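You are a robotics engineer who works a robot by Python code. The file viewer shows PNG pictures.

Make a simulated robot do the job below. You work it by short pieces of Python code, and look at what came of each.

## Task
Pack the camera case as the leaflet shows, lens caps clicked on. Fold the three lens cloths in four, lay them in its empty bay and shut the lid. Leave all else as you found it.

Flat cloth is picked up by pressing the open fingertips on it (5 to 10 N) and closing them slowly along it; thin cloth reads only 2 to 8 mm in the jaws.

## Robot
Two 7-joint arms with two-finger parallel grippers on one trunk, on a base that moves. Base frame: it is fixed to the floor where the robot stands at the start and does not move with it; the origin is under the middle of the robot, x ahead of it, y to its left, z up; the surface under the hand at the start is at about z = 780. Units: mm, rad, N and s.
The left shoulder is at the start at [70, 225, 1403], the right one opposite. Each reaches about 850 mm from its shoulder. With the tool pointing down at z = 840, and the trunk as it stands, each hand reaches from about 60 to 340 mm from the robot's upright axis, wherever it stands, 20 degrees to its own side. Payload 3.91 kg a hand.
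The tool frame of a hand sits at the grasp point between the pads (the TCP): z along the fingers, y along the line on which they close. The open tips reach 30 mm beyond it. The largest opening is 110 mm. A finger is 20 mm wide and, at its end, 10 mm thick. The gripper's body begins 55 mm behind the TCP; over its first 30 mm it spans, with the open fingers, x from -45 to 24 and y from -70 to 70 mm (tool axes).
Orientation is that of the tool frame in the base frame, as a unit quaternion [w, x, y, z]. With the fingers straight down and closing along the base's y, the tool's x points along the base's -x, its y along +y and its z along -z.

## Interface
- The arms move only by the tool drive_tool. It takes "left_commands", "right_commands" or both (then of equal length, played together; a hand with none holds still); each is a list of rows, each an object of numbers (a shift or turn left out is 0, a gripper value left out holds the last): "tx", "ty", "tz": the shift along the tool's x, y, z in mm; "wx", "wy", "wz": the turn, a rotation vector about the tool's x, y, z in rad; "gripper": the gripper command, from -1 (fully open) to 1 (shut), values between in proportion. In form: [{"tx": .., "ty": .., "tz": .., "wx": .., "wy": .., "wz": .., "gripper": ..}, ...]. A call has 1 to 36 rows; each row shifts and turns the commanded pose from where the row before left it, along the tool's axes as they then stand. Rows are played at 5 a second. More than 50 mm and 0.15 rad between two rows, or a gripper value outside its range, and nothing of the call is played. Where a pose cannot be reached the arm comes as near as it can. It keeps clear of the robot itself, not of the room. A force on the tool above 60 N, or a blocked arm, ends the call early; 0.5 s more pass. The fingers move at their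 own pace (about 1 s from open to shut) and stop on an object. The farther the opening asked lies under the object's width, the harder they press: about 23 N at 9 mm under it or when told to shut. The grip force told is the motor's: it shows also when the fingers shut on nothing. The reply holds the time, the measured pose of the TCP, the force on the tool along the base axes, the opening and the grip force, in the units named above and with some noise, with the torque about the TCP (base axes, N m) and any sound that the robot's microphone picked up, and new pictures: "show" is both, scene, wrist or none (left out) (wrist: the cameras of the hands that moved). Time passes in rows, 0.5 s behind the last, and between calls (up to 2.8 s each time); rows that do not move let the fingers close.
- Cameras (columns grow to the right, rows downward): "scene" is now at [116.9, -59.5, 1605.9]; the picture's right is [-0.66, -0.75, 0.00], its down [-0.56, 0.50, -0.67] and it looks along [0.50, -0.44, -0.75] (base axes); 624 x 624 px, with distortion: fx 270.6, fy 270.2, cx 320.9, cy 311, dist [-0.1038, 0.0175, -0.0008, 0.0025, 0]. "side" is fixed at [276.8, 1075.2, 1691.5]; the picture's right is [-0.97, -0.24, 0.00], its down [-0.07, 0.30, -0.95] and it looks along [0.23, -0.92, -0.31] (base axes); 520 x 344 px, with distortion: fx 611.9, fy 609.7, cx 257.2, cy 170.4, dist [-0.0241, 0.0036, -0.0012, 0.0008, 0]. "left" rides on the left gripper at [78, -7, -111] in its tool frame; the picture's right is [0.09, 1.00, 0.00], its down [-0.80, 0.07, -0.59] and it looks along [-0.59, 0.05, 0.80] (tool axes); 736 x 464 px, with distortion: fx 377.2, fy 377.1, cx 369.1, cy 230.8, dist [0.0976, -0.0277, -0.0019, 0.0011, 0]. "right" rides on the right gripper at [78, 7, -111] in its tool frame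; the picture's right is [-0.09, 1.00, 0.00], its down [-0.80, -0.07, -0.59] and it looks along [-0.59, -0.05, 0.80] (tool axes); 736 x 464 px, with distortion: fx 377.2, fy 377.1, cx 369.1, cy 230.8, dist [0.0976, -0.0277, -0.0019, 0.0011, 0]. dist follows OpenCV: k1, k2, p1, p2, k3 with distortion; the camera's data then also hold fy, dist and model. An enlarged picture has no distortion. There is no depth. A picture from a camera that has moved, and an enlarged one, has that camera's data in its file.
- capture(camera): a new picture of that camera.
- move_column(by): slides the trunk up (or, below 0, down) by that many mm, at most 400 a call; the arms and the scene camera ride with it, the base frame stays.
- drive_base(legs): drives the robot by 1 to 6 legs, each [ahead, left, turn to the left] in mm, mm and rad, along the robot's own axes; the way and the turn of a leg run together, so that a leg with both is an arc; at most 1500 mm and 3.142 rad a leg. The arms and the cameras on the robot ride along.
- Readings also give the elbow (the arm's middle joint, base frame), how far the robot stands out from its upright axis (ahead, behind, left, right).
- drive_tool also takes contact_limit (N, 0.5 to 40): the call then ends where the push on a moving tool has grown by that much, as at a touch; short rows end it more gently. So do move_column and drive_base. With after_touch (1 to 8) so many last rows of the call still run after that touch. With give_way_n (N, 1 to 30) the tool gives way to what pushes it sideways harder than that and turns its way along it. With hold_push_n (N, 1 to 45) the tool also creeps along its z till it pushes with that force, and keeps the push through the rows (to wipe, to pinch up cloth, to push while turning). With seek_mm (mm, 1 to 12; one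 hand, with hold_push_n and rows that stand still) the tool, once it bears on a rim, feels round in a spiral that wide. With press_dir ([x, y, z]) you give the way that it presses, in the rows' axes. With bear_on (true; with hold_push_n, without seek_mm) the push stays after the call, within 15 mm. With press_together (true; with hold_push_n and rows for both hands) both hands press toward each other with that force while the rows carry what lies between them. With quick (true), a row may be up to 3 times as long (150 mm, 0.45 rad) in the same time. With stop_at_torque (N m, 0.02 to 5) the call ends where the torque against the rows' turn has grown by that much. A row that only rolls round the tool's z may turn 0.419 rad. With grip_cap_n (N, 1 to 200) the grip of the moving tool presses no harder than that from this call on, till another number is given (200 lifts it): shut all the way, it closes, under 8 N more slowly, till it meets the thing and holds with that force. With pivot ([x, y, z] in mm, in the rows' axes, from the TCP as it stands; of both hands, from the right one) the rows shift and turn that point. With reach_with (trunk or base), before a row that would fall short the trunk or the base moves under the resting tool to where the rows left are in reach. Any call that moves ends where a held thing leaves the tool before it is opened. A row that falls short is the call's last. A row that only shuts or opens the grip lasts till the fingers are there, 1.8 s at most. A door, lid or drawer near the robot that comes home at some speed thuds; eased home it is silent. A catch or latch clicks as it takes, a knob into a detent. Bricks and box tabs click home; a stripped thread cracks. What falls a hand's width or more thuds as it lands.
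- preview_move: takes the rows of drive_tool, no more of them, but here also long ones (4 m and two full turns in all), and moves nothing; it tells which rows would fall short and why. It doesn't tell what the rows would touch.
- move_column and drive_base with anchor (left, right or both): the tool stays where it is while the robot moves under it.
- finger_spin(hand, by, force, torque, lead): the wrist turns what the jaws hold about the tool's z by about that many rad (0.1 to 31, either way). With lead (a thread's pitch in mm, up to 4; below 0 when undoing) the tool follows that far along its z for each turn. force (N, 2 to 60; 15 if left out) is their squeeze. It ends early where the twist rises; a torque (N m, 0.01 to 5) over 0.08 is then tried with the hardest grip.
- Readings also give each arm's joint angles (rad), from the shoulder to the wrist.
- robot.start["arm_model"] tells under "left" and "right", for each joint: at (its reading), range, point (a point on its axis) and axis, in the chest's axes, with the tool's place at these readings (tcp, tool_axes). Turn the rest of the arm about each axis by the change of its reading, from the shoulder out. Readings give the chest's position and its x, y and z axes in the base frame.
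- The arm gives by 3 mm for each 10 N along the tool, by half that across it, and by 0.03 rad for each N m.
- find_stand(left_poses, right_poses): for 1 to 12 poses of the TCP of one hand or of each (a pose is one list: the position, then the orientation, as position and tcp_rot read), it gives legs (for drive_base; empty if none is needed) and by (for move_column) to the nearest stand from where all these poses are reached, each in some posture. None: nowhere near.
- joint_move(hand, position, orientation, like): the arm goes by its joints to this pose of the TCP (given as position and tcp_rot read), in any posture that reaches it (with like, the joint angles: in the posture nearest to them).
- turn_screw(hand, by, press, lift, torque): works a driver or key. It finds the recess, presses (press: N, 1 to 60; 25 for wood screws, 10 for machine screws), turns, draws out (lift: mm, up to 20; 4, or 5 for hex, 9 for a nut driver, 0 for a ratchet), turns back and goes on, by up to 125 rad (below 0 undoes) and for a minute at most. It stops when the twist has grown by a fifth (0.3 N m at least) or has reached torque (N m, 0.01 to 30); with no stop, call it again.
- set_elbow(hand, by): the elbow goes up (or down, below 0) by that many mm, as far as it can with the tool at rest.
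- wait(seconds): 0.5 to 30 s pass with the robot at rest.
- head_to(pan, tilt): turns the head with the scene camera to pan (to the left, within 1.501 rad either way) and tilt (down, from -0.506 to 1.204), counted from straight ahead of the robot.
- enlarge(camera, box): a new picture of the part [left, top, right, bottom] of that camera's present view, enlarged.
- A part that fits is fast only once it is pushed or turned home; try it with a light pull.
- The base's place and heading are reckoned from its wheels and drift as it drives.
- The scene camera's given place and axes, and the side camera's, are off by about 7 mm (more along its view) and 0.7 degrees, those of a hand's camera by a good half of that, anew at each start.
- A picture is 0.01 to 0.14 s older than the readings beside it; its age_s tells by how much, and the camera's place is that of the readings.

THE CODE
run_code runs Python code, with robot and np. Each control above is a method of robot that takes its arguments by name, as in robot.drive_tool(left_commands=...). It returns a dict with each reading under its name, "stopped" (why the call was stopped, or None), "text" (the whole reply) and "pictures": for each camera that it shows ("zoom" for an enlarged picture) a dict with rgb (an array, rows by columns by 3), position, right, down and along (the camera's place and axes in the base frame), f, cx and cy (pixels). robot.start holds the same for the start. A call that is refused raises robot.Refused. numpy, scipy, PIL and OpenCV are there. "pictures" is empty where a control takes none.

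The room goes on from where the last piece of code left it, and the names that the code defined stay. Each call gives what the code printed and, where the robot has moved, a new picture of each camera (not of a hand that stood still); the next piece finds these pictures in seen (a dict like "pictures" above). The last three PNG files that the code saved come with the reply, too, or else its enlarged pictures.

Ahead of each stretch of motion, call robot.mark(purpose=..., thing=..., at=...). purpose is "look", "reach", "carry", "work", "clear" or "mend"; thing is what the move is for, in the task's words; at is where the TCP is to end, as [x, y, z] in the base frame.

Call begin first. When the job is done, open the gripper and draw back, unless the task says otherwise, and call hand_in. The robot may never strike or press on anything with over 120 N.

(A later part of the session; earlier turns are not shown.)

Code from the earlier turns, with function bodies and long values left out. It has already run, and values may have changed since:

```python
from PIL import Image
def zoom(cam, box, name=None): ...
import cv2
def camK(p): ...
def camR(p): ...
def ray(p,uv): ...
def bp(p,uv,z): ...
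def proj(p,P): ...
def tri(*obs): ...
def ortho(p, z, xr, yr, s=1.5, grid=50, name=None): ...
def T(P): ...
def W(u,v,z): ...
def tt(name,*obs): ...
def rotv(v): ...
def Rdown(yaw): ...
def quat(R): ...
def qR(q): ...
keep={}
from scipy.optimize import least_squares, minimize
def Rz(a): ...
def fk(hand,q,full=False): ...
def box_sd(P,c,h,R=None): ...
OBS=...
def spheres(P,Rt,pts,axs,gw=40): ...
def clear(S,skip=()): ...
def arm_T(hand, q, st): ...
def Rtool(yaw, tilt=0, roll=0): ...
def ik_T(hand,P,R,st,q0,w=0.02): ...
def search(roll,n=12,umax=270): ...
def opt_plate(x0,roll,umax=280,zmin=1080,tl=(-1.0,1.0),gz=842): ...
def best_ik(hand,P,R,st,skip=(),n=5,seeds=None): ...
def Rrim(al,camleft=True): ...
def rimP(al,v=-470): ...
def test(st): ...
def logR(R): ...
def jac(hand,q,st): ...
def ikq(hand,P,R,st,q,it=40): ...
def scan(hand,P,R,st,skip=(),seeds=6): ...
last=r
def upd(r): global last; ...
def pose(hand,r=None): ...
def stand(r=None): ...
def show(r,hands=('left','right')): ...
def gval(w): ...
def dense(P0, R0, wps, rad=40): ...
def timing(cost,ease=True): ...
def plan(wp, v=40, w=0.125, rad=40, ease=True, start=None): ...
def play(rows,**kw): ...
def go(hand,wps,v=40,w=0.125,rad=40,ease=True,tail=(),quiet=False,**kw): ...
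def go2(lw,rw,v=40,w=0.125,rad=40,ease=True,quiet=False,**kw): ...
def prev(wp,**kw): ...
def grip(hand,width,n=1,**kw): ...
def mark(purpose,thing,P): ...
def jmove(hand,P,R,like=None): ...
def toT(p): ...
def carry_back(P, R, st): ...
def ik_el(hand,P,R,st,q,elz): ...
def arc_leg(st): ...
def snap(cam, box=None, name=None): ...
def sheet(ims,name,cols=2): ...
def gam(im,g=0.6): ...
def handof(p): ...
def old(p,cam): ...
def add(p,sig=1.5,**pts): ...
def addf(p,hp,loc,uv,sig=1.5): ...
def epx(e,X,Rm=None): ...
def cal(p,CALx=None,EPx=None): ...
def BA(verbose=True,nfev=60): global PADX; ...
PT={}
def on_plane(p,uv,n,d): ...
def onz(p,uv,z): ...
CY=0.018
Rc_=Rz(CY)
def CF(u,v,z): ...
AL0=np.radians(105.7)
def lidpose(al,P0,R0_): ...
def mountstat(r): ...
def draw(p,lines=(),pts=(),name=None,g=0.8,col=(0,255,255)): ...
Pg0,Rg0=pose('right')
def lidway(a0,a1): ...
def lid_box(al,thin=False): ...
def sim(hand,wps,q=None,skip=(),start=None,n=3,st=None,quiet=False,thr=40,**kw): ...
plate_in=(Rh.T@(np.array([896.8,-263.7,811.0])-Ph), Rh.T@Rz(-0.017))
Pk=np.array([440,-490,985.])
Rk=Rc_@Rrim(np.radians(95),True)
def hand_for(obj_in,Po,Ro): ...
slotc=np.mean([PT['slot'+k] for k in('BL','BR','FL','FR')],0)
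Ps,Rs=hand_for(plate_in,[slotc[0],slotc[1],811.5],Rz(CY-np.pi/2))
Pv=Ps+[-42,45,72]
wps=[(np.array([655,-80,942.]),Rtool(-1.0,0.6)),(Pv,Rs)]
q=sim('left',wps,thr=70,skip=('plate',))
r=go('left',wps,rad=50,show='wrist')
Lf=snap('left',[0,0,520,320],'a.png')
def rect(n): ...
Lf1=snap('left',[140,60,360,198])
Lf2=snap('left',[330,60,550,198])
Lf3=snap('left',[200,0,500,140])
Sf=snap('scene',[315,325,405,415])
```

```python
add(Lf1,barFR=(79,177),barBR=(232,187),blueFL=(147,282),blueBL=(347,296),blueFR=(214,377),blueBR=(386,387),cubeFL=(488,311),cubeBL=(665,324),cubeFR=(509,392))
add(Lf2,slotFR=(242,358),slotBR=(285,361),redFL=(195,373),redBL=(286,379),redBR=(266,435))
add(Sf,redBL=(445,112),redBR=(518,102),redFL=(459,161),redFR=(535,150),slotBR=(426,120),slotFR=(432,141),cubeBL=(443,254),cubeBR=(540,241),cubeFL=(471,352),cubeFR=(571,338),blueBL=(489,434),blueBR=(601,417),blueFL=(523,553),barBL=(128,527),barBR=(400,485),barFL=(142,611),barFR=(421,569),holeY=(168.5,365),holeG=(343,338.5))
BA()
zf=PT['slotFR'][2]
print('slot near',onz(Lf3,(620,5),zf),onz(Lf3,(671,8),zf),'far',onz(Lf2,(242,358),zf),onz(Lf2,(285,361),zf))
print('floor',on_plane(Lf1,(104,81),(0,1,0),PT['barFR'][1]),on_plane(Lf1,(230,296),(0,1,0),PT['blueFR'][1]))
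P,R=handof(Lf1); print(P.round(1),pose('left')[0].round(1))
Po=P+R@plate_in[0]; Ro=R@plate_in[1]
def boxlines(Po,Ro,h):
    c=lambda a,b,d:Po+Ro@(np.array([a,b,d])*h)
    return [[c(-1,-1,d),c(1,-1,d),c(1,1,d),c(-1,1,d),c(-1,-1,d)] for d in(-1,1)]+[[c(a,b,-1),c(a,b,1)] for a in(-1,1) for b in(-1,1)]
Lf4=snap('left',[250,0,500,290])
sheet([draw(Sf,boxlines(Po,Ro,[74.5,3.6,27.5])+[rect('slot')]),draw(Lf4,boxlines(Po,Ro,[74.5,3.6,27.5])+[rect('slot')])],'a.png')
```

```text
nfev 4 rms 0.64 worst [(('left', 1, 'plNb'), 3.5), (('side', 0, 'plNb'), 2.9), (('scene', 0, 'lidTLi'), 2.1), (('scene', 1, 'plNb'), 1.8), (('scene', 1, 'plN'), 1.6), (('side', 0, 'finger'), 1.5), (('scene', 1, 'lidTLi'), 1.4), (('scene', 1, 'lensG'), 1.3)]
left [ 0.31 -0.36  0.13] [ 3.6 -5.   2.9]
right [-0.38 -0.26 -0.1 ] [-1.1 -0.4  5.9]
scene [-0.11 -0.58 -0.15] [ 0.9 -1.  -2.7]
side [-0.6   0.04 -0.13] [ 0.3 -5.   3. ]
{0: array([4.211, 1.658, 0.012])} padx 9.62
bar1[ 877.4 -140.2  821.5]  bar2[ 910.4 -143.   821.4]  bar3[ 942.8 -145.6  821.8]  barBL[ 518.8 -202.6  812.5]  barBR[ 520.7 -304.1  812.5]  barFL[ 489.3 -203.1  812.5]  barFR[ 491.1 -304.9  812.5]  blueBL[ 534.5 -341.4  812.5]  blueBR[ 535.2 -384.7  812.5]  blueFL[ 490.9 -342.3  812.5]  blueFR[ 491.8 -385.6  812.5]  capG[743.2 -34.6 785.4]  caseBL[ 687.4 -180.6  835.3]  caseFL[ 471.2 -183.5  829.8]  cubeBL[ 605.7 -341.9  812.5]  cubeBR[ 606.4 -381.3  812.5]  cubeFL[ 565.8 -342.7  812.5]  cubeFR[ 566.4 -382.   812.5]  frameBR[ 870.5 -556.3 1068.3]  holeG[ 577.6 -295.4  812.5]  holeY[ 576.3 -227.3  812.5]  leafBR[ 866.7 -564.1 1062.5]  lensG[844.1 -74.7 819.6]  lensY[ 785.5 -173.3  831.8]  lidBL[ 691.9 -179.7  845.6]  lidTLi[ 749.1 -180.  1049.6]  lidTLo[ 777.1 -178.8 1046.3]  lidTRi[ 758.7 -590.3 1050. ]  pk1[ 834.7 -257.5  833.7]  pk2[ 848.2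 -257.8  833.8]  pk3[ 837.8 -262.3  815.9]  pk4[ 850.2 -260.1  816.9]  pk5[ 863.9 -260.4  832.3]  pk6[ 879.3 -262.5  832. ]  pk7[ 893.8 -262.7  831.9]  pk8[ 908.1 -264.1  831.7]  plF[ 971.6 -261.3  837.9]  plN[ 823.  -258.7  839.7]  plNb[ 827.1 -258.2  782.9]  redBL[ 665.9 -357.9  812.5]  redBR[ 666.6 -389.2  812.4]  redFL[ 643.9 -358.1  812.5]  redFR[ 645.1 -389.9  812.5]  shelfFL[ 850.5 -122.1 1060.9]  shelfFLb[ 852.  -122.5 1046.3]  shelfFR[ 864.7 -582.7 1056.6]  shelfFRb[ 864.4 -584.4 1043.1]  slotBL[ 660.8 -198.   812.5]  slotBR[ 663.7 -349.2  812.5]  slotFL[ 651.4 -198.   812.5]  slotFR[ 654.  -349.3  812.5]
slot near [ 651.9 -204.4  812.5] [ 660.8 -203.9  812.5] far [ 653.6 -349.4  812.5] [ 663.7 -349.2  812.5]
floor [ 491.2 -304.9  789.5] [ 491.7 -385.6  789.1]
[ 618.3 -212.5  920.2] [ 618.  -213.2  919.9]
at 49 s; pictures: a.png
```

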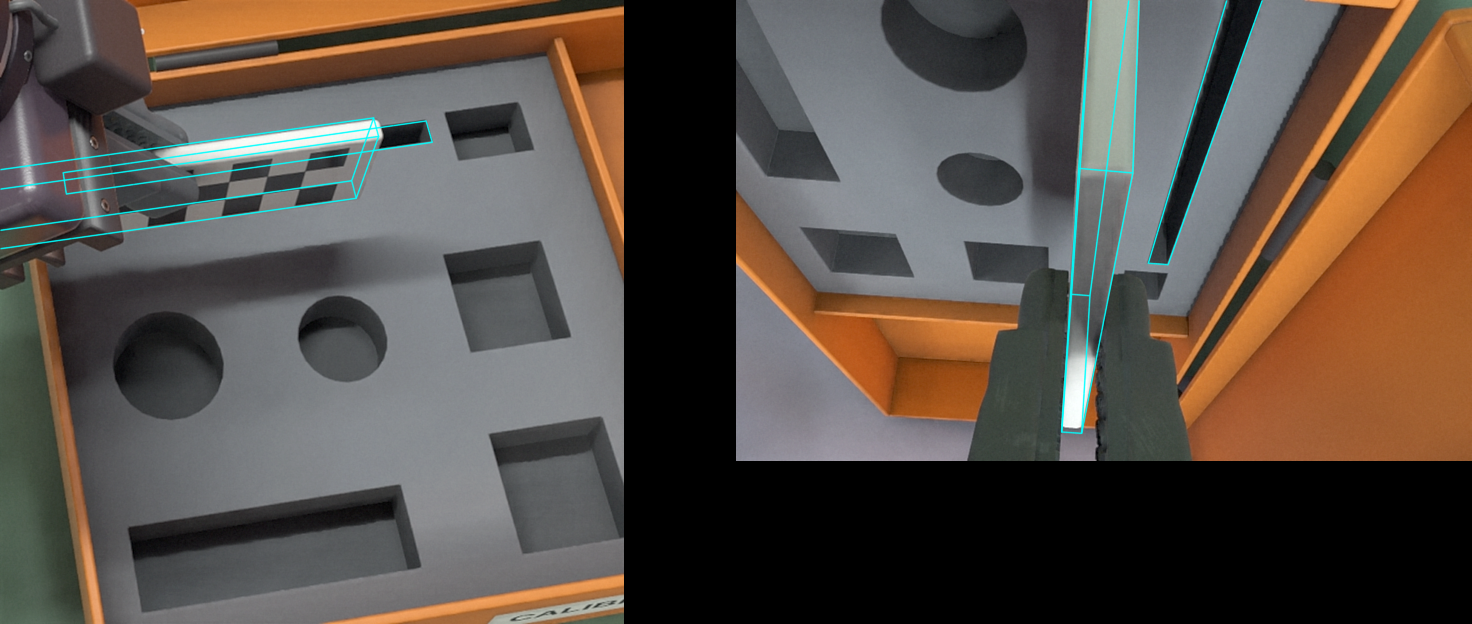

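```python
slotc=np.mean([PT['slot'+k] for k in('BL','BR','FL','FR')],0); CY=0.016
plate_in=(plate_in[0]+plate_in[1]@np.array([0.4,0,0]),plate_in[1])
dl=handof(Lf1)[0]-pose('left')[0]
Ph_,Rs=hand_for(plate_in,[slotc[0],slotc[1],812.5+27.5+4],Rz(CY-np.pi/2))
r=go('left',[(Ph_-dl+[0,0,14],Rs),(Ph_-dl,Rs)],v=[30,12],rad=12,show='wrist')
Lq=snap('left',[250,0,500,290]); Sq=snap('scene',[315,318,385,388])
P,R=handof(Lq); Po=P+R@plate_in[0]; Ro=R@plate_in[1]; print(Po.round(2),slotc.round(2),logR(Ro@Rz(CY-np.pi/2).T).round(4))
sheet([gam(Sq['rgb'],0.8),gam(Lq['rgb'],0.7),draw(Sq,boxlines(Po,Ro,[74.8,3.6,27.5])+[rect('slot')]),draw(Lq,[rect(n) for n in('slot','cube','blue','red')])],'a.png')
```

```text
t=50.5 stop=None
 left: P=[ 656.4 -257.5  880.2] z=[ 0.001 -0.561 -0.828] y=[ 1.     0.015 -0.009] F=[-1.6  2.2 -1.7] w=7.3 gf=23.1 q=[ 0.07  0.6  -0.39  1.91 -1.07 -0.63  0.74] el=[ 538.  156. 1050.]
 stand=[ 242.2  -114.26   -0.56 1300.2 ] left joints allow a turn about the tool's z of: [4.014, -2.618]
[ 656.57 -273.67  843.58] [ 657.5 -273.6  812.5] [-0.0003  0.0061 -0.0006]
at 51 s; pictures: scene, left, side, a.png
```

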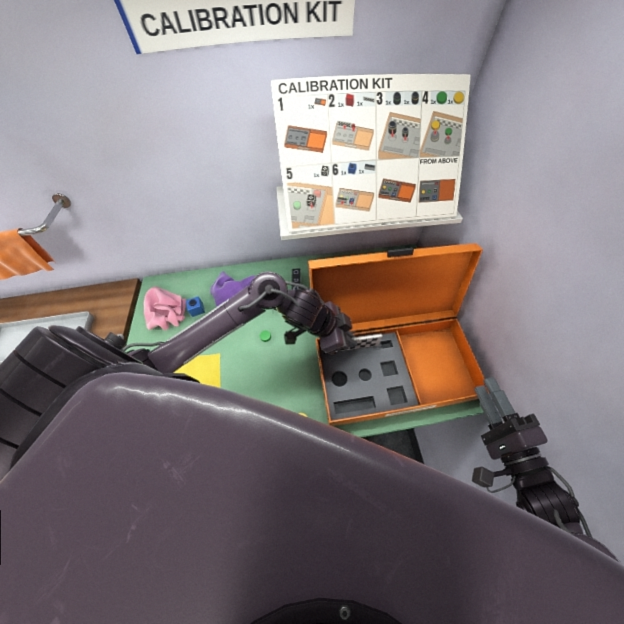

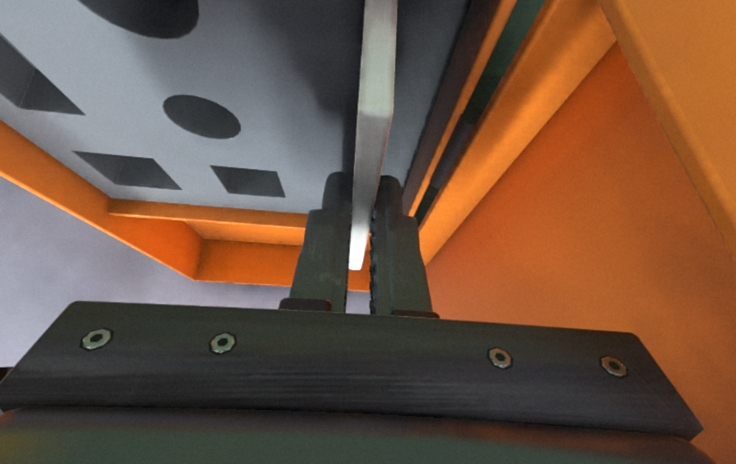

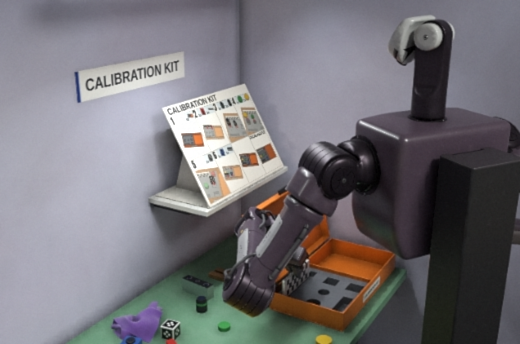

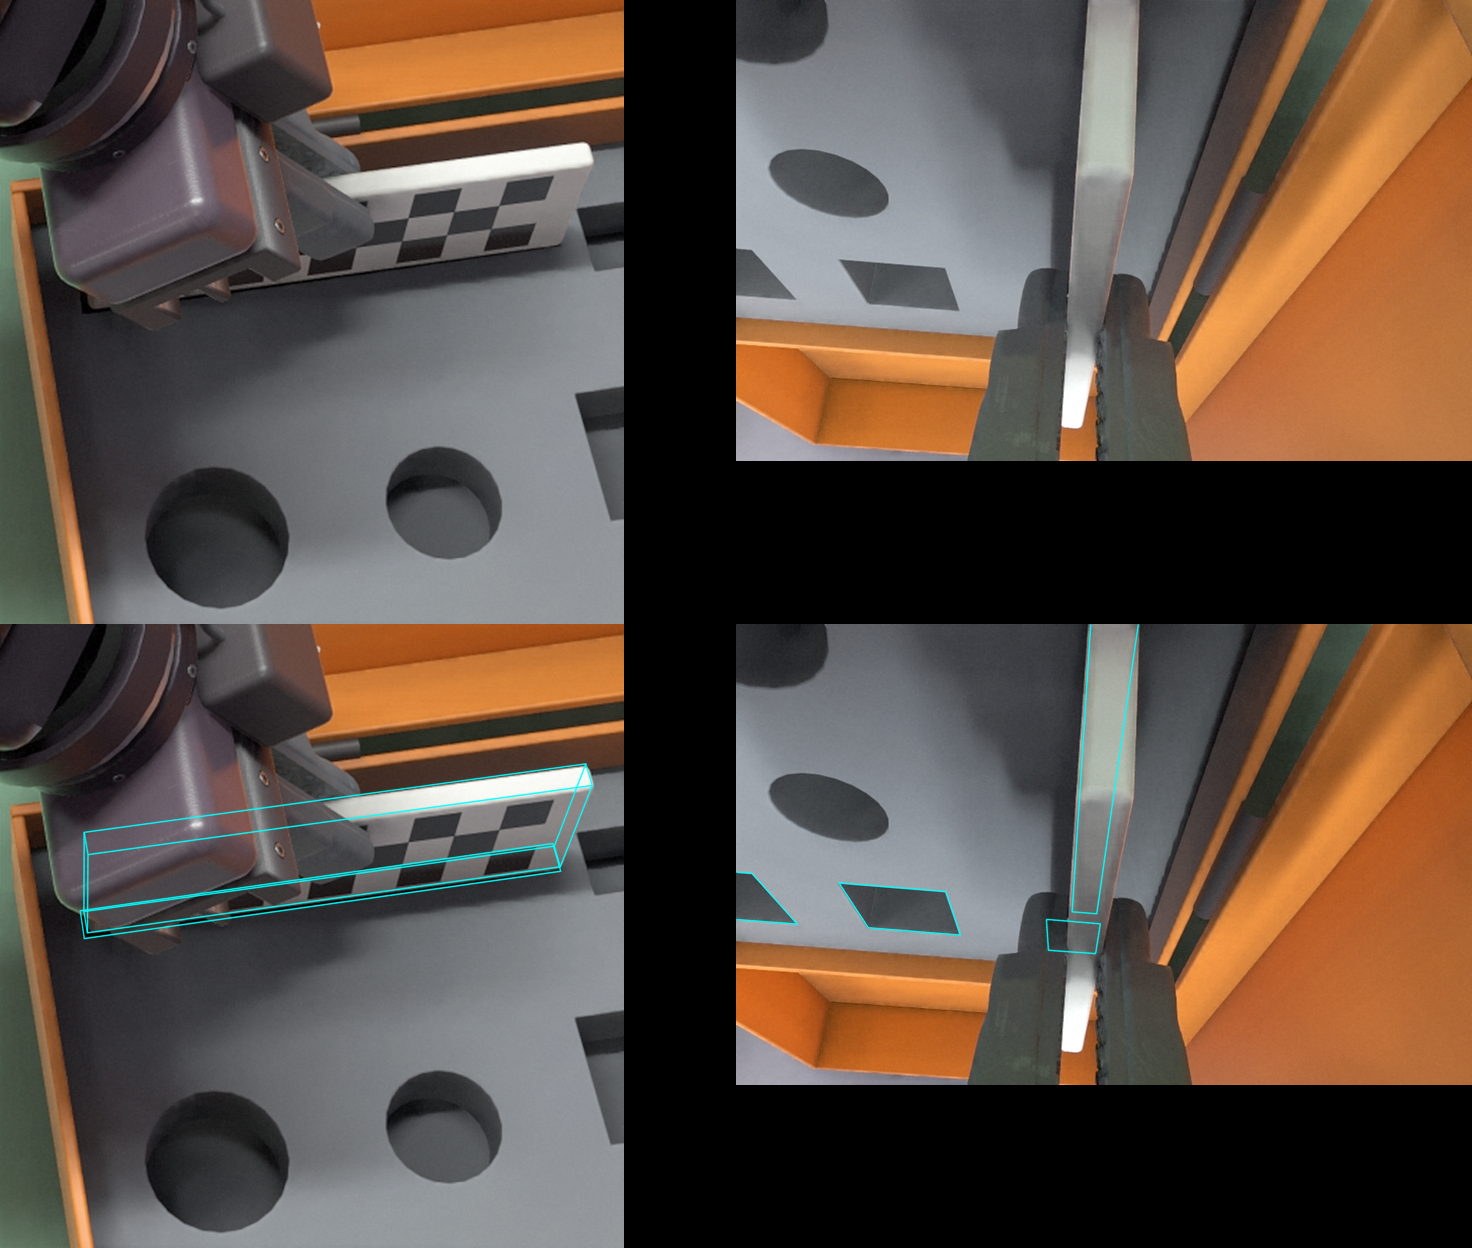

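```python
P,R=pose('left'); d=np.array([657.3-Po[0],0.0,0])
R2=rotv([0,-0.006,0])@R; P2=P+d+[-0.2,0,0]
r=go('left',[(P2+[0,0,-2],R2),(P2+[0,0,-27.5],R2)],v=[3,5],rad=0,ease=False,contact_limit=6,show='wrist')
Lq=snap('left',[250,0,500,290]); Sq=snap('scene',[315,318,385,388])
P,R=handof(Lq); Po=P+R@plate_in[0]; Ro=R@plate_in[1]; print(Po.round(2))
sheet([gam(Sq['rgb'],0.8),gam(Lq['rgb'],0.7)],'a.png')
```

```text
t=51.6 stop=stopped in row 3 (left hand): the force on the tool changed by as much as was asked; the commanded pose now lies on the row's line, as far along as the tool got
 left: P=[ 656.2 -258.7  878.5] z=[ 0.008 -0.562 -0.827] y=[1.    0.015 0.   ] F=[-2.4  3.1 -3. ] w=7.3 gf=23.1 q=[ 0.06  0.6  -0.4   1.91 -1.06 -0.64  0.72] el=[ 537.  157. 1050.]
 stand=[ 242.23 -114.36   -0.56 1300.2 ] left joints allow a turn about the tool's z of: [4.014, -2.793] stopped in row 3 (left hand): the force on the tool changed by as much as was asked; the commanded pose now lies on the row's line, as far along as the tool got
[ 656.61 -274.8   842.09]
at 52 s; pictures: scene, side, a.png
```

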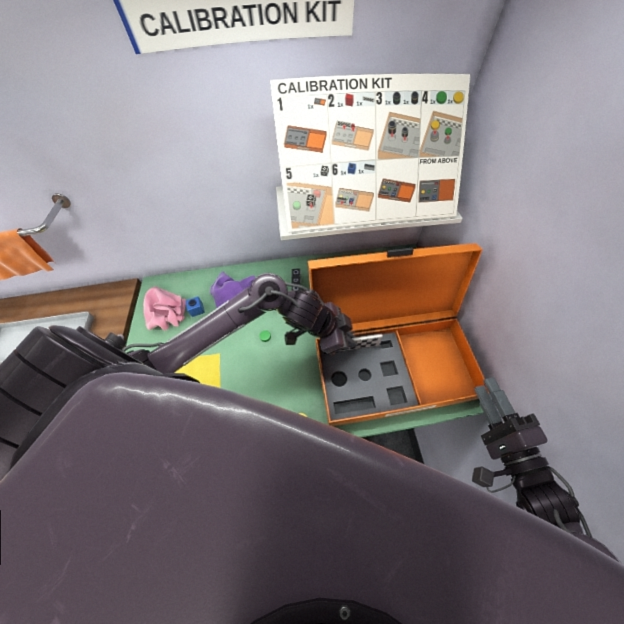

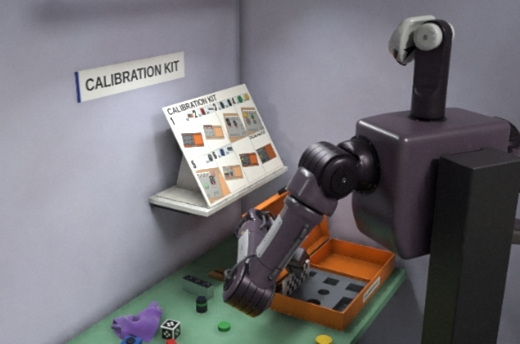

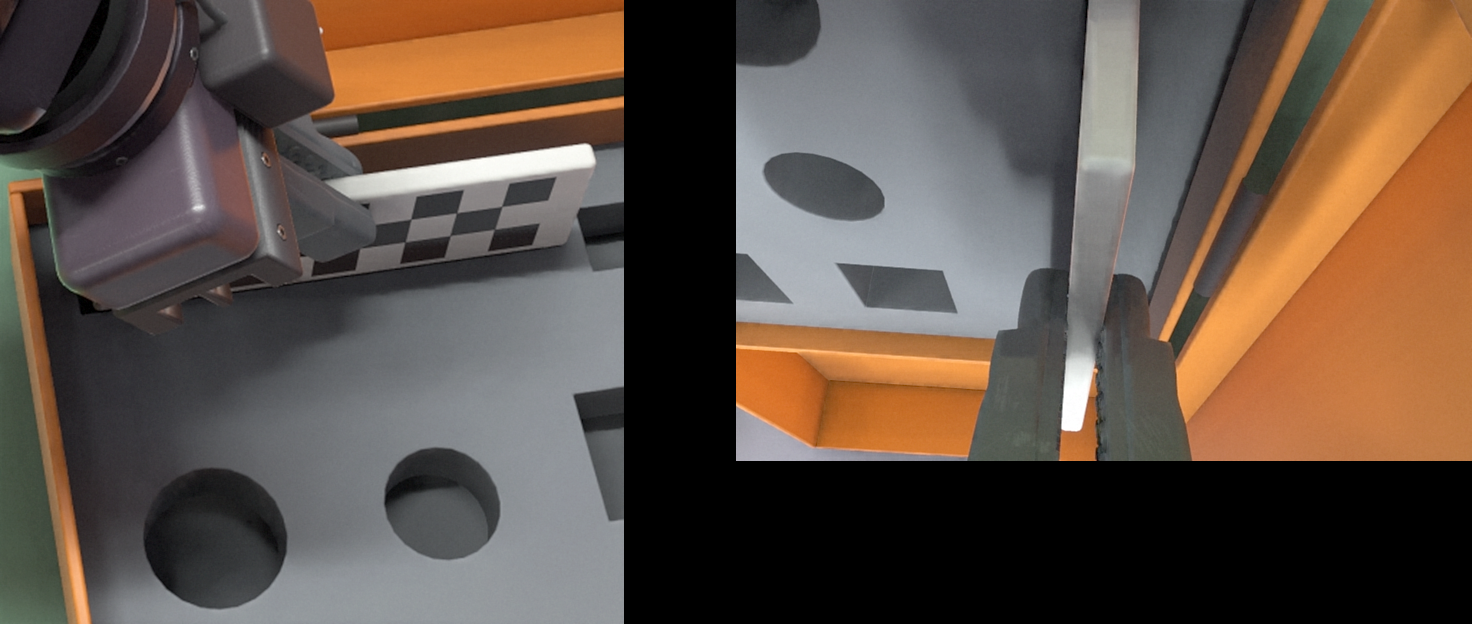

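```python
Se1=snap('scene',[316,340,340,364]); Se2=snap('scene',[364,330,388,354])
sheet([gam(Se1['rgb'],0.55),gam(Se2['rgb'],0.6),draw(Se1,[rect('slot')],g=0.55),draw(Se2,[rect('slot'),rect('red')],g=0.6)],'a.png'); print(Se1['f'],Se1['rgb'].shape)
```

```text
3507.0 (624, 624, 3)
at 52 s; pictures: a.png
```

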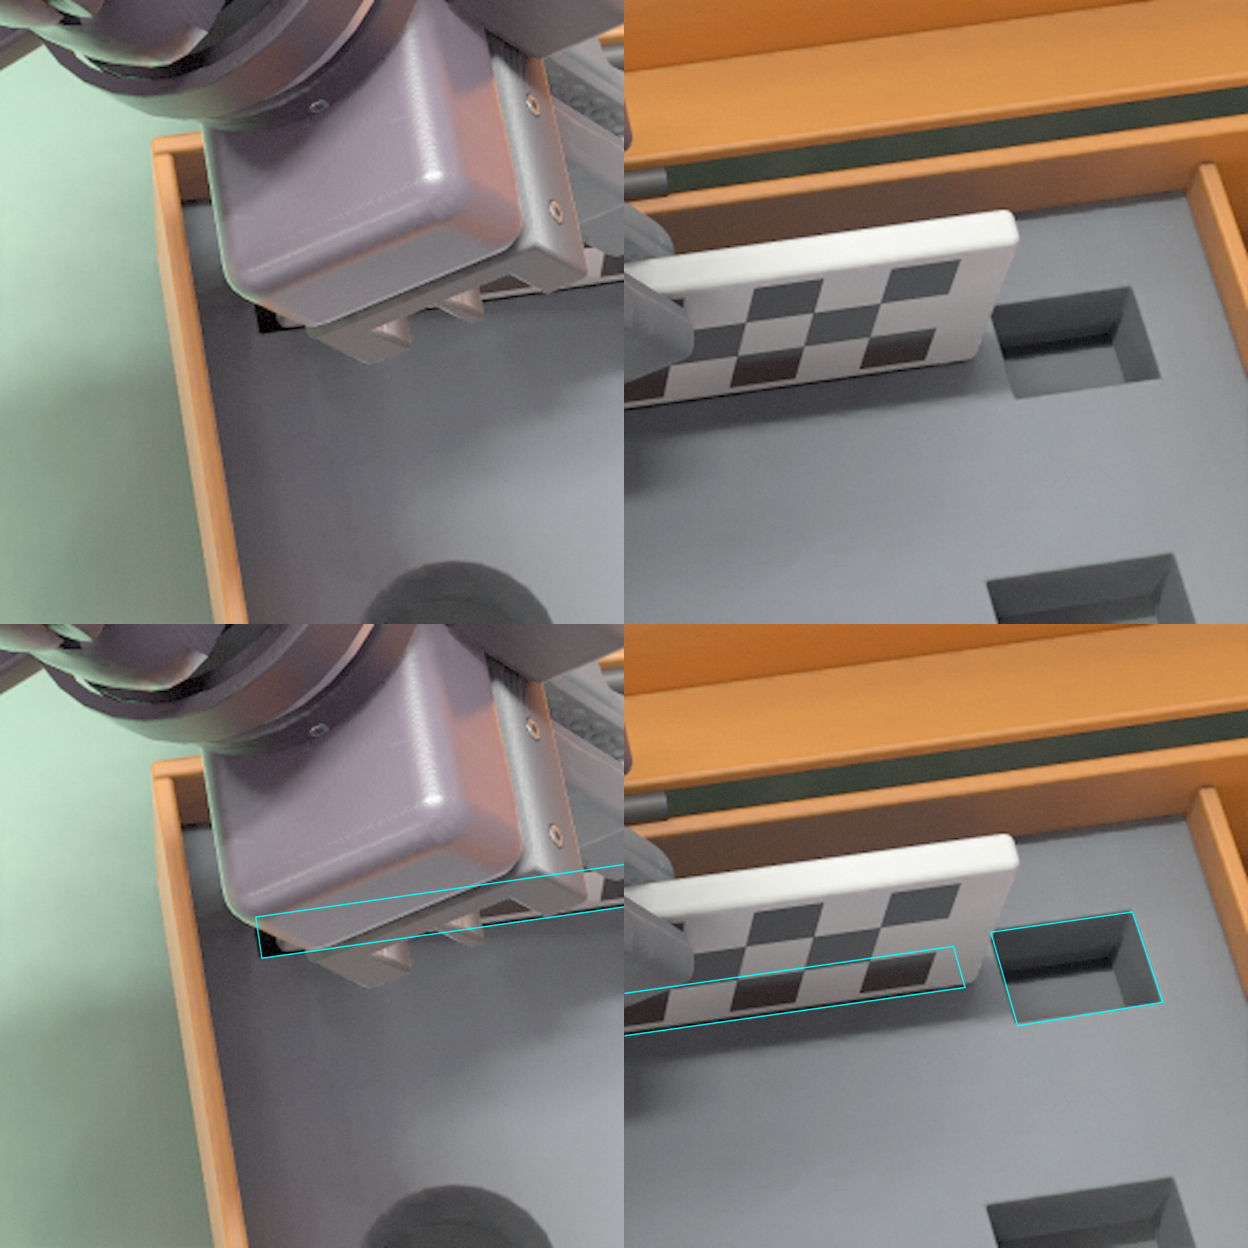

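```python
def rel(hand,steps,**kw):
    # steps: list of (table-axes shift[, table-axes rotvec]) rows, applied to the commanded pose
    P,R=pose(hand); rows=[]
    for s in steps:
        d,a=(s,(0,0,0)) if np.ndim(s[0])==0 else s
        d=R.T@np.array(d,float); a_=R.T@np.array(a,float); R=rotv(a)@R
        rows.append(dict(tx=float(d[0]),ty=float(d[1]),tz=float(d[2]),wx=float(a_[0]),wy=float(a_[1]),wz=float(a_[2])))
    r=upd(robot.drive_tool(**{hand+'_commands':rows},**kw)); show(r,(hand,)); return r
r=rel('left',[(0.4,1.6,1.5),(0,1.5,0),(0,0,-1.5),(0,0,-2),(0,0,-3),(0,0,-4),(0,0,-5),(0,0,-5),(0,0,-4)],contact_limit=6)
Se=snap('scene',[316,318,392,394]); Image.fromarray(gam(Se['rgb'],0.7)).save('a.png')
```

```text
t=54.2 stop=stopped in row 9 (left hand): the force on the tool changed by as much as was asked; the commanded pose now lies on the row's line, as far along as the tool got
 left: P=[ 656.9 -255.1  856.2] z=[ 0.006 -0.56  -0.828] y=[ 1.     0.013 -0.001] F=[-3.2  2.   1.4] w=7.3 gf=23.2 q=[ 0.04  0.6  -0.42  1.86 -0.98 -0.62  0.64] el=[ 530.  160. 1049.]
 stand=[ 242.2  -114.26   -0.56 1300.3 ] left joints allow a turn about the tool's z of: [4.014, -2.793] stopped in row 9 (left hand): the force on the tool changed by as much as was asked; the commanded pose now lies on the row's line, as far along as the tool got
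at 54 s; pictures: scene, left, side, a.png
```

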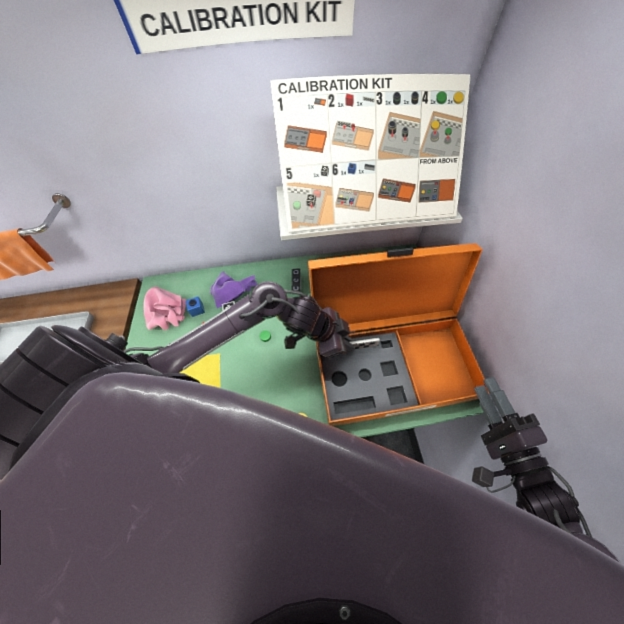

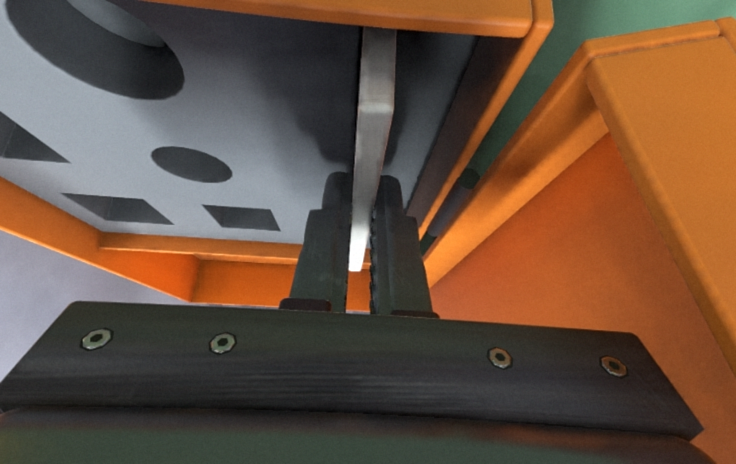

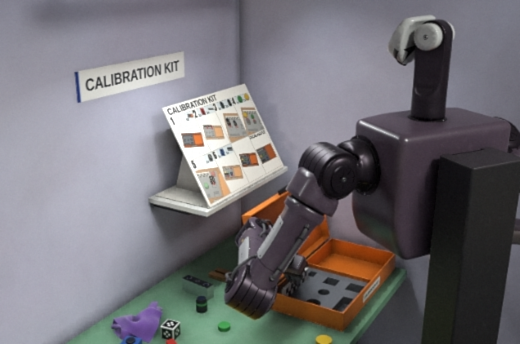

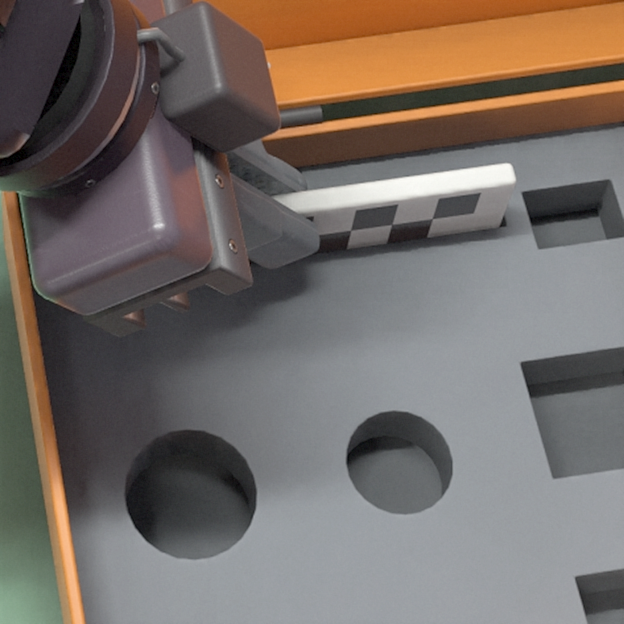

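```python
Sy=old(keep['S1_yellow'],'scene'); Sp0=old(keep['S0_parts'],'scene')
def crop(p,box,k=6):
    x0,y0,x1,y1=box; q=dict(p); im=p['rgb'][y0:y1,x0:x1]
    q['rgb']=cv2.resize(im,None,fx=k,fy=k,interpolation=cv2.INTER_CUBIC); q['f']=p['f']*k
    if 'fy' in p: q['fy']=p['fy']*k
    q['cx']=(p['cx']-x0+0.5)*k-0.5; q['cy']=(p['cy']-y0+0.5)*k-0.5; return q
c1=crop(Sy,(320,185,410,275),6); uv=proj(cal(Sp0),[787,135,800])[0].astype(int); c2=crop(Sp0,(uv[0]-55,uv[1]-55,uv[0]+55,uv[1]+55),5)
c3=snap('scene',[150,270,270,390])
sheet([gam(c1['rgb'],0.7),gam(c2['rgb'],0.7),gam(c3['rgb'],0.8)],'a.png',3)
```

```text
at 54 s; pictures: a.png
```

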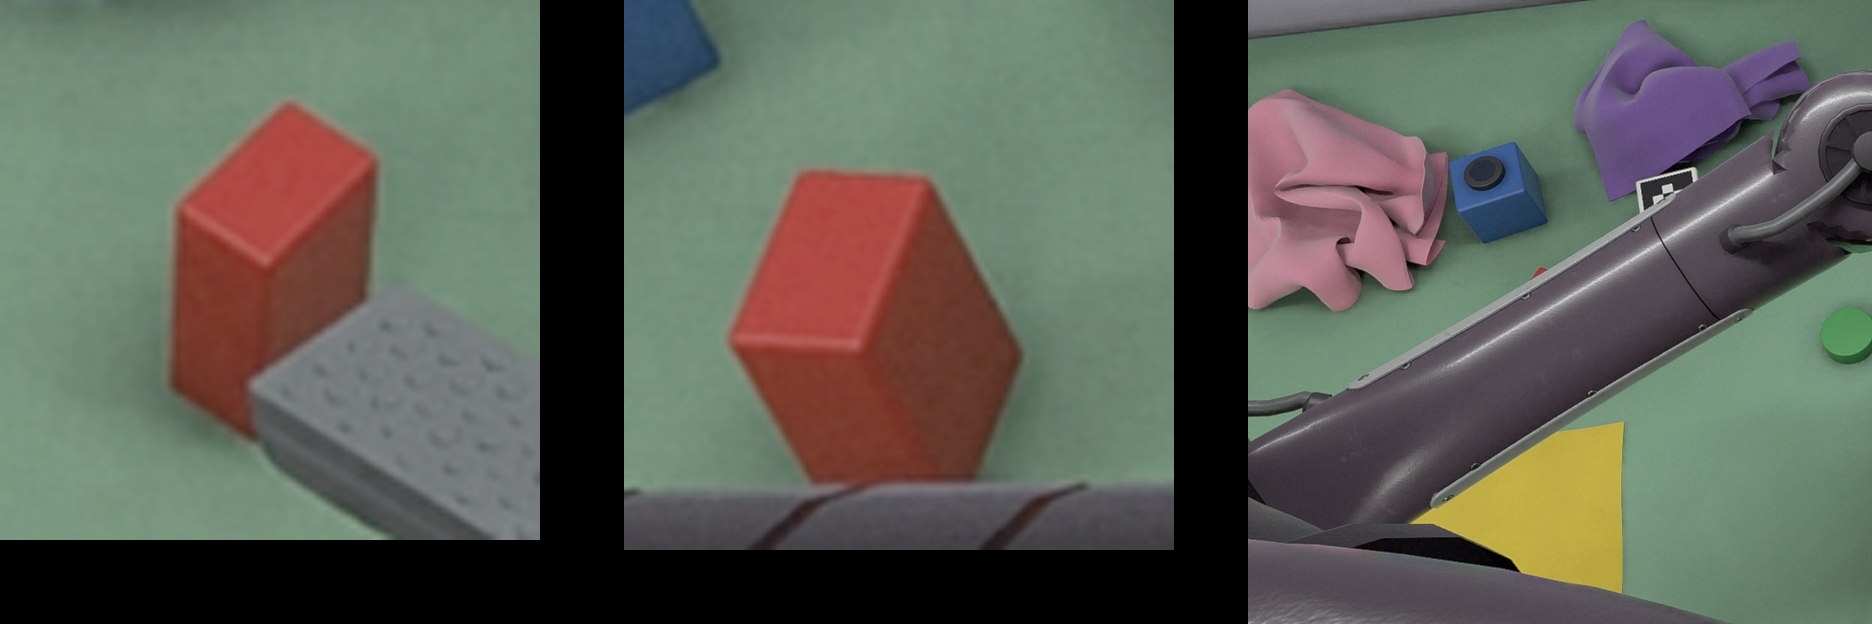

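```python
ZT=780.
b=onz(c1,(170,390),ZT); o,d_=ray(cal(c1),(177,207)); t=((b-o)[:2]@d_[:2])/(d_[:2]@d_[:2]); h=(o+t*d_)[2]; print(b,h)
b=onz(c2,(1023-624,354),ZT); o,d_=ray(cal(c2),(931-624,175)); t=((b-o)[:2]@d_[:2])/(d_[:2]@d_[:2]); h2=(o+t*d_)[2]; print(b,h2)
def rectfit(X):
    X=np.array(X); e1=(X[1]-X[0]+X[2]-X[3])/2; e2=(X[3]-X[0]+X[2]-X[1])/2
    a1=np.arctan2(e1[1],e1[0]); a2=np.arctan2(e2[1],e2[0]); d=(a2-a1+np.pi/4)%(np.pi/2)-np.pi/4
    l1,l2=np.linalg.norm(e1),np.linalg.norm(e2)
    return X.mean(0).round(1),round(l1,1),round(l2,1),round(a1+d*l2/(l1+l2),3)
print(rectfit([onz(c1,uv,h) for uv in [(177,207),(291,99),(379,156),(267,268)]]))
print(rectfit([onz(c2,(u-624,v),h) for u,v in [(729,344),(800,170),(931,175),(863,349)]]))
```

```text
[765.  153.7 780. ] 825.1721067899407
[783.3 124.8 780. ] 825.1418624688863
(array([773.6, 138.8, 825.2]), np.float64(29.2), np.float64(18.5), np.float64(-0.47))
(array([774.3, 139.2, 825.2]), np.float64(29.1), np.float64(18.8), np.float64(-0.449))
at 54 s; pictures: none, as the robot has not moved
```

```python
Sg=snap('scene',[280,280,380,380]); P,R=handof(snap('left',[0,0,200,200]))
def gbox(lo,hi): 
    lo,hi=np.array(lo,float),np.array(hi,float); return boxlines(P+R@((lo+hi)/2),R,(hi-lo)/2)
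L=gbox((-22,-60,-102),(22,60,-68))+gbox((-20,-64,-68),(20,64,-56))+gbox((-45,-22,-100),(-22,22,-62))+gbox((68,-22,-138),(98,8,-108))
Ss=snap('side',[220,190,340,310])
sheet([draw(Sg,L),gam(Sg['rgb'],0.7)],'a.png')
```

```text
at 54 s; pictures: a.png
```

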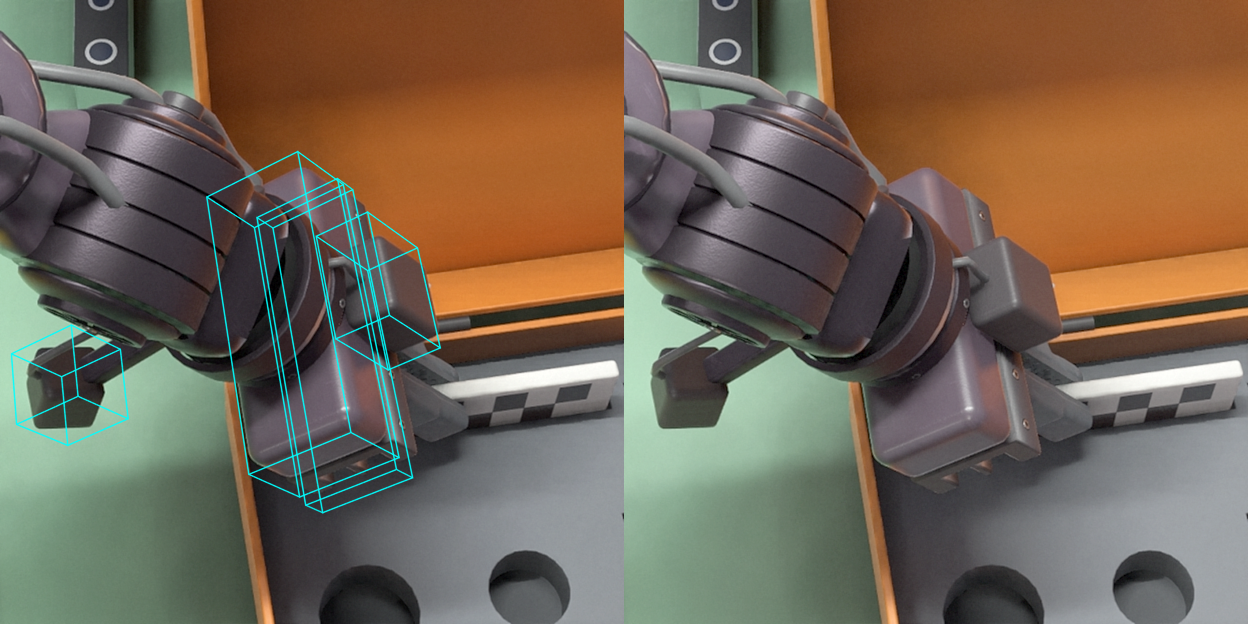

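```python
def _grid(xs,ys,zs): return [(x,y,z) for x in xs for y in ys for z in zs]
GP=np.array(_grid((-24,0,24),(-58,-30,0,30,58),(-55,-80,-103))+_grid((-45,),(-22,22),(-62,-100)),float)
def spheres(P,Rt,pts,axs,gw=40):
    S=[]
    for f in np.linspace(0,1,5): S.append((*(pts[1]*(1-f)+pts[3]*f),58))
    for f in np.linspace(0,1,7): S.append((*(pts[3]*(1-f)+pts[4]*f),48-13*f))
    for s in (-1,1): S.append((*(pts[4]+s*14*axs[4]),43)); S.append((*(pts[5]+s*14*axs[5]),43))
    for loc,r in [((0,0,-150),36),((0,0,-120),36),((83,0,-121),26),((50,0,-120),12)]: S.append((*(P+Rt@np.array(loc,float)),r))
    return np.vstack([np.array(S),np.c_[P+GP@Rt.T,np.zeros(len(GP))]])
def set_lid(al):
    d=Rc_@np.array([-np.cos(al),0,np.sin(al)]); n=Rc_@np.array([np.sin(al),0,np.cos(al)]); y=Rc_[:,1]; Rb=np.stack([n,y,d],1)
    c=CF(6.3,-205.5,839.5)+d*112
    OBS['lid']=(c+n*22,(2,205.5,106),Rb)
    OBS['lidL']=(c+n*10+y*203.5,(14,2,106),Rb); OBS['lidR']=(c+n*10-y*203.5,(14,2,106),Rb)
    OBS['lidT']=(c+n*10+d*104,(14,205.5,2),Rb); OBS['lidB']=(c+n*10-d*104,(14,205.5,2),Rb)
set_lid(AL0); OBS['plate']=((657.5,-273.6,817),(4,75,28),Rz(CY))
print({k:round(v) for k,v in clear(spheres(*arm_T('left',last['left_joint angles'],stand()))).items() if v<60})
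mark('clear','checker plate',pose('left')[0]+[-35,10,50])
r=grip('left',21)
P,R=pose('left')
Rr_=Rtool(-0.46,0.25); tip=np.array([774,139,825-15.]); Pr=tip-30*Rr_[:,2]; pre=Pr-45*Rr_[:,2]
wps=[(P+[0,0,22],R),(P+[-25,15,52],R,44),(np.array([680,0,925.]),Rtool(-1.0,0.4)),(pre,Rr_)]
sim('left',wps,rad=[8,25,80],v=[14,25,45,40],thr=60)
mark('reach','red block',Pr)
r=go('left',wps,rad=[8,25,80],v=[14,25,45,40],show='wrist')
Lr=snap('left',[230,0,510,230]); draw(Lr,boxlines(np.array([774,139,802.5]),Rz(-0.46),[14.6,9.35,22.5]),name='a.png');
Sk=snap('scene',[316,318,406,408],'b.png')
```

```text
{'lid': 14, 'case': 57, 'plate': 45, 'lidL': 2, 'lidT': 47, 'lidB': 40}
t=55.0 stop=None
 left: P=[ 656.6 -254.2  856.6] z=[ 0.008 -0.559 -0.829] y=[1.    0.013 0.   ] F=[-2.   2.7  0.3] w=21.3 gf=0.0 q=[ 0.04  0.6  -0.42  1.86 -0.98 -0.62  0.64] el=[ 530.  160. 1049.]
 stand=[ 242.2  -114.26   -0.56 1300.3 ] left joints allow a turn about the tool's z of: [4.014, -2.793]
15 rows {'lid': (15, 0), 'plate': (49, 0), 'lidL': (3, 0), 'lidT': (42, 1), 'lidB': (44, 0)} jm 0.22 q [-0.86  0.91  0.68  1.9  -1.16 -0.45  1.36] el [ 446.  312. 1174.]
t=59.1 stop=None
 left: P=[757.2 147.  881.6] z=[ 0.221 -0.11  -0.969] y=[ 0.443  0.897 -0.001] F=[-2.2  0.9  1.4] w=44.4 gf=0.2 q=[-0.82  0.86  0.69  1.89 -1.19 -0.48  1.34] el=[ 439.  304. 1163.]
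 stand=[ 242.2  -114.26   -0.56 1300.6 ] left joints allow a turn about the tool's z of: [4.363, -1.745]
at 59 s; pictures: scene, left, side, a.png, b.png
```

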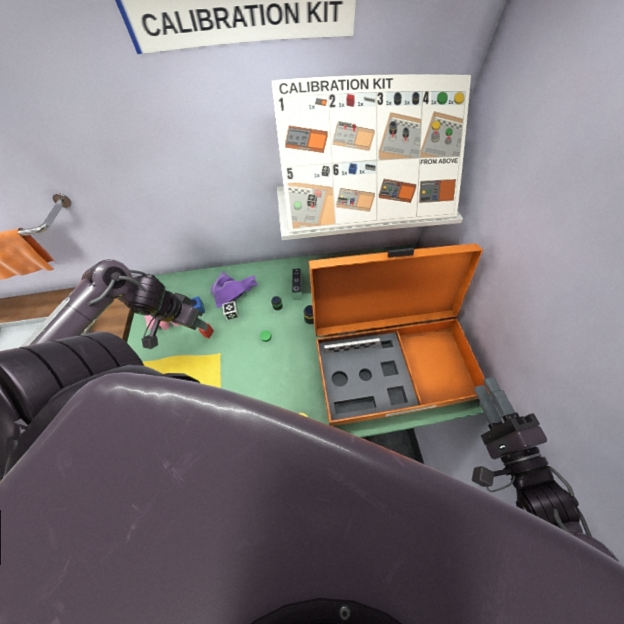

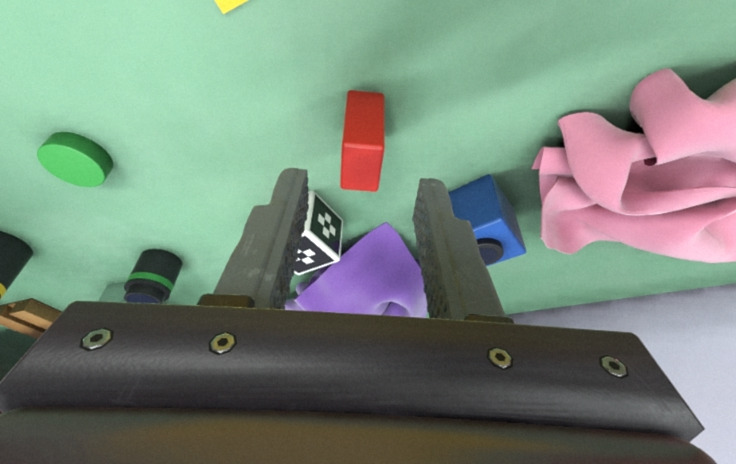

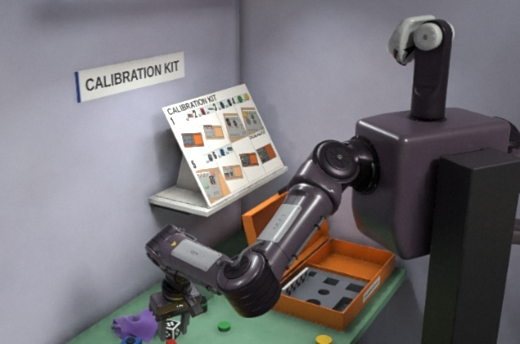

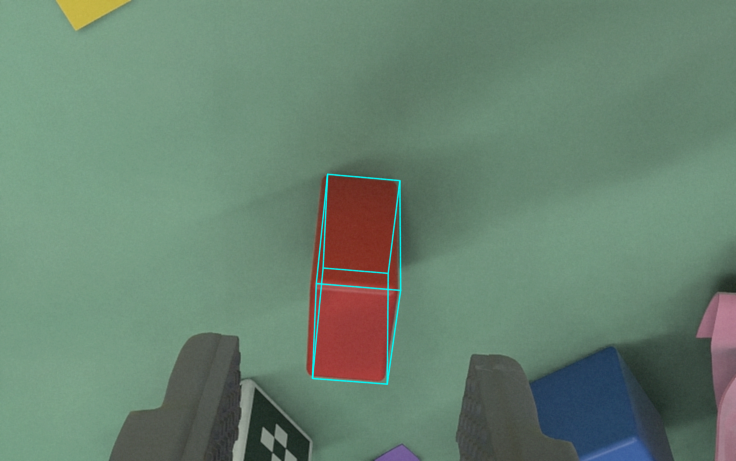

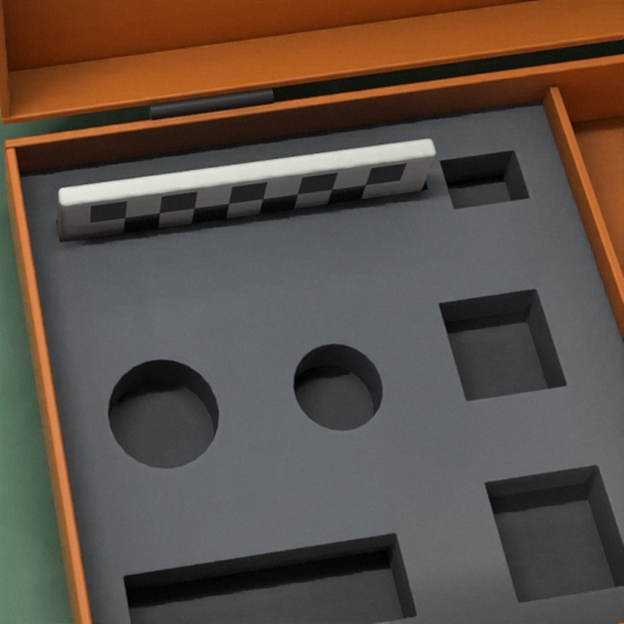

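```python
def boxfit(obs,x0,z0=None,prior=(50,50,1,3,3,3)):
    # obs: (picture,(sx,sy,top),uv); x=(u,v,yaw,L,W,H)
    z0=ZT if z0 is None else z0; x0=np.array(x0,float)
    def f(x):
        out=[]
        for p,(a,b,t),uv in obs:
            X=np.array([x[0],x[1],z0])+Rz(x[2])@np.array([a*x[3]/2,b*x[4]/2,t*x[5]]); c=cal(p)
            out.append((proj(c,X)[0]-uv)/c['f']*np.linalg.norm(X-c['position'])/0.4)
        return np.r_[np.concatenate(out),(x-x0)/prior]
    s=least_squares(f,x0); print('fit',s.x.round(3),'res mm',(np.abs(s.fun[:-6]).max()*0.4).round(2)); return s.x
xr=boxfit([(Lr,(-1,-1,0),(322,176)),(Lr,(-1,1,0),(401,182)),(Lr,(-1,-1,1),(311,285)),(Lr,(-1,1,1),(399,290)),(Lr,(1,-1,1),(306,378)),(Lr,(1,1,1),(387,383))],(774,139,-0.46,29.3,19.3,45))
def dcam(hand): 
    p=snap(hand,[0,0,100,100]); return handof(p)[0]-pose(hand)[0]
Rr_=Rtool(xr[2],0.25); tip=np.array([xr[0],xr[1],ZT+xr[5]-15.5]); Pr=tip-30*Rr_[:,2]+Rz(xr[2])@[2,0,0]
dl=dcam('left'); print(dl)
r=go('left',[(Pr-dl,Rr_,32)],v=18,contact_limit=8)
if not r['stopped']: r=grip('left',0,grip_cap_n=25)
Lr2=snap('left',[230,0,510,260]); P,R=handof(Lr2)
draw(Lr2,boxlines(np.array([xr[0],xr[1],ZT+xr[5]/2]),Rz(xr[2]),xr[3:]/2),name='a.png');
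```

```text
fit [774.187 138.274  -0.46   28.916  20.095  44.614] res mm 0.39
[-0.10462969  0.24825933  0.572644  ]
t=61.3 stop=None
 left: P=[769.1 140.1 838. ] z=[ 0.221 -0.108 -0.969] y=[0.441 0.898 0.001] F=[-1.9  2.   0.6] w=32.2 gf=0.0 q=[-0.73  0.89  0.5   1.77 -1.05 -0.49  1.25] el=[ 456.  296. 1154.]
 stand=[ 242.2  -114.26   -0.56 1301.  ] left joints allow a turn about the tool's z of: [4.538, -2.094]
t=62.0 stop=None
 left: P=[769.2 140.1 838.2] z=[ 0.219 -0.11  -0.97 ] y=[ 0.441  0.897 -0.002] F=[-2.   1.6  1.1] w=19.2 gf=23.3 q=[-0.73  0.89  0.5   1.77 -1.05 -0.48  1.26] el=[ 456.  296. 1154.]
 stand=[ 242.2  -114.26   -0.56 1301.  ] left joints allow a turn about the tool's z of: [4.538, -2.094]
at 62 s; pictures: scene, left, side, a.png
```

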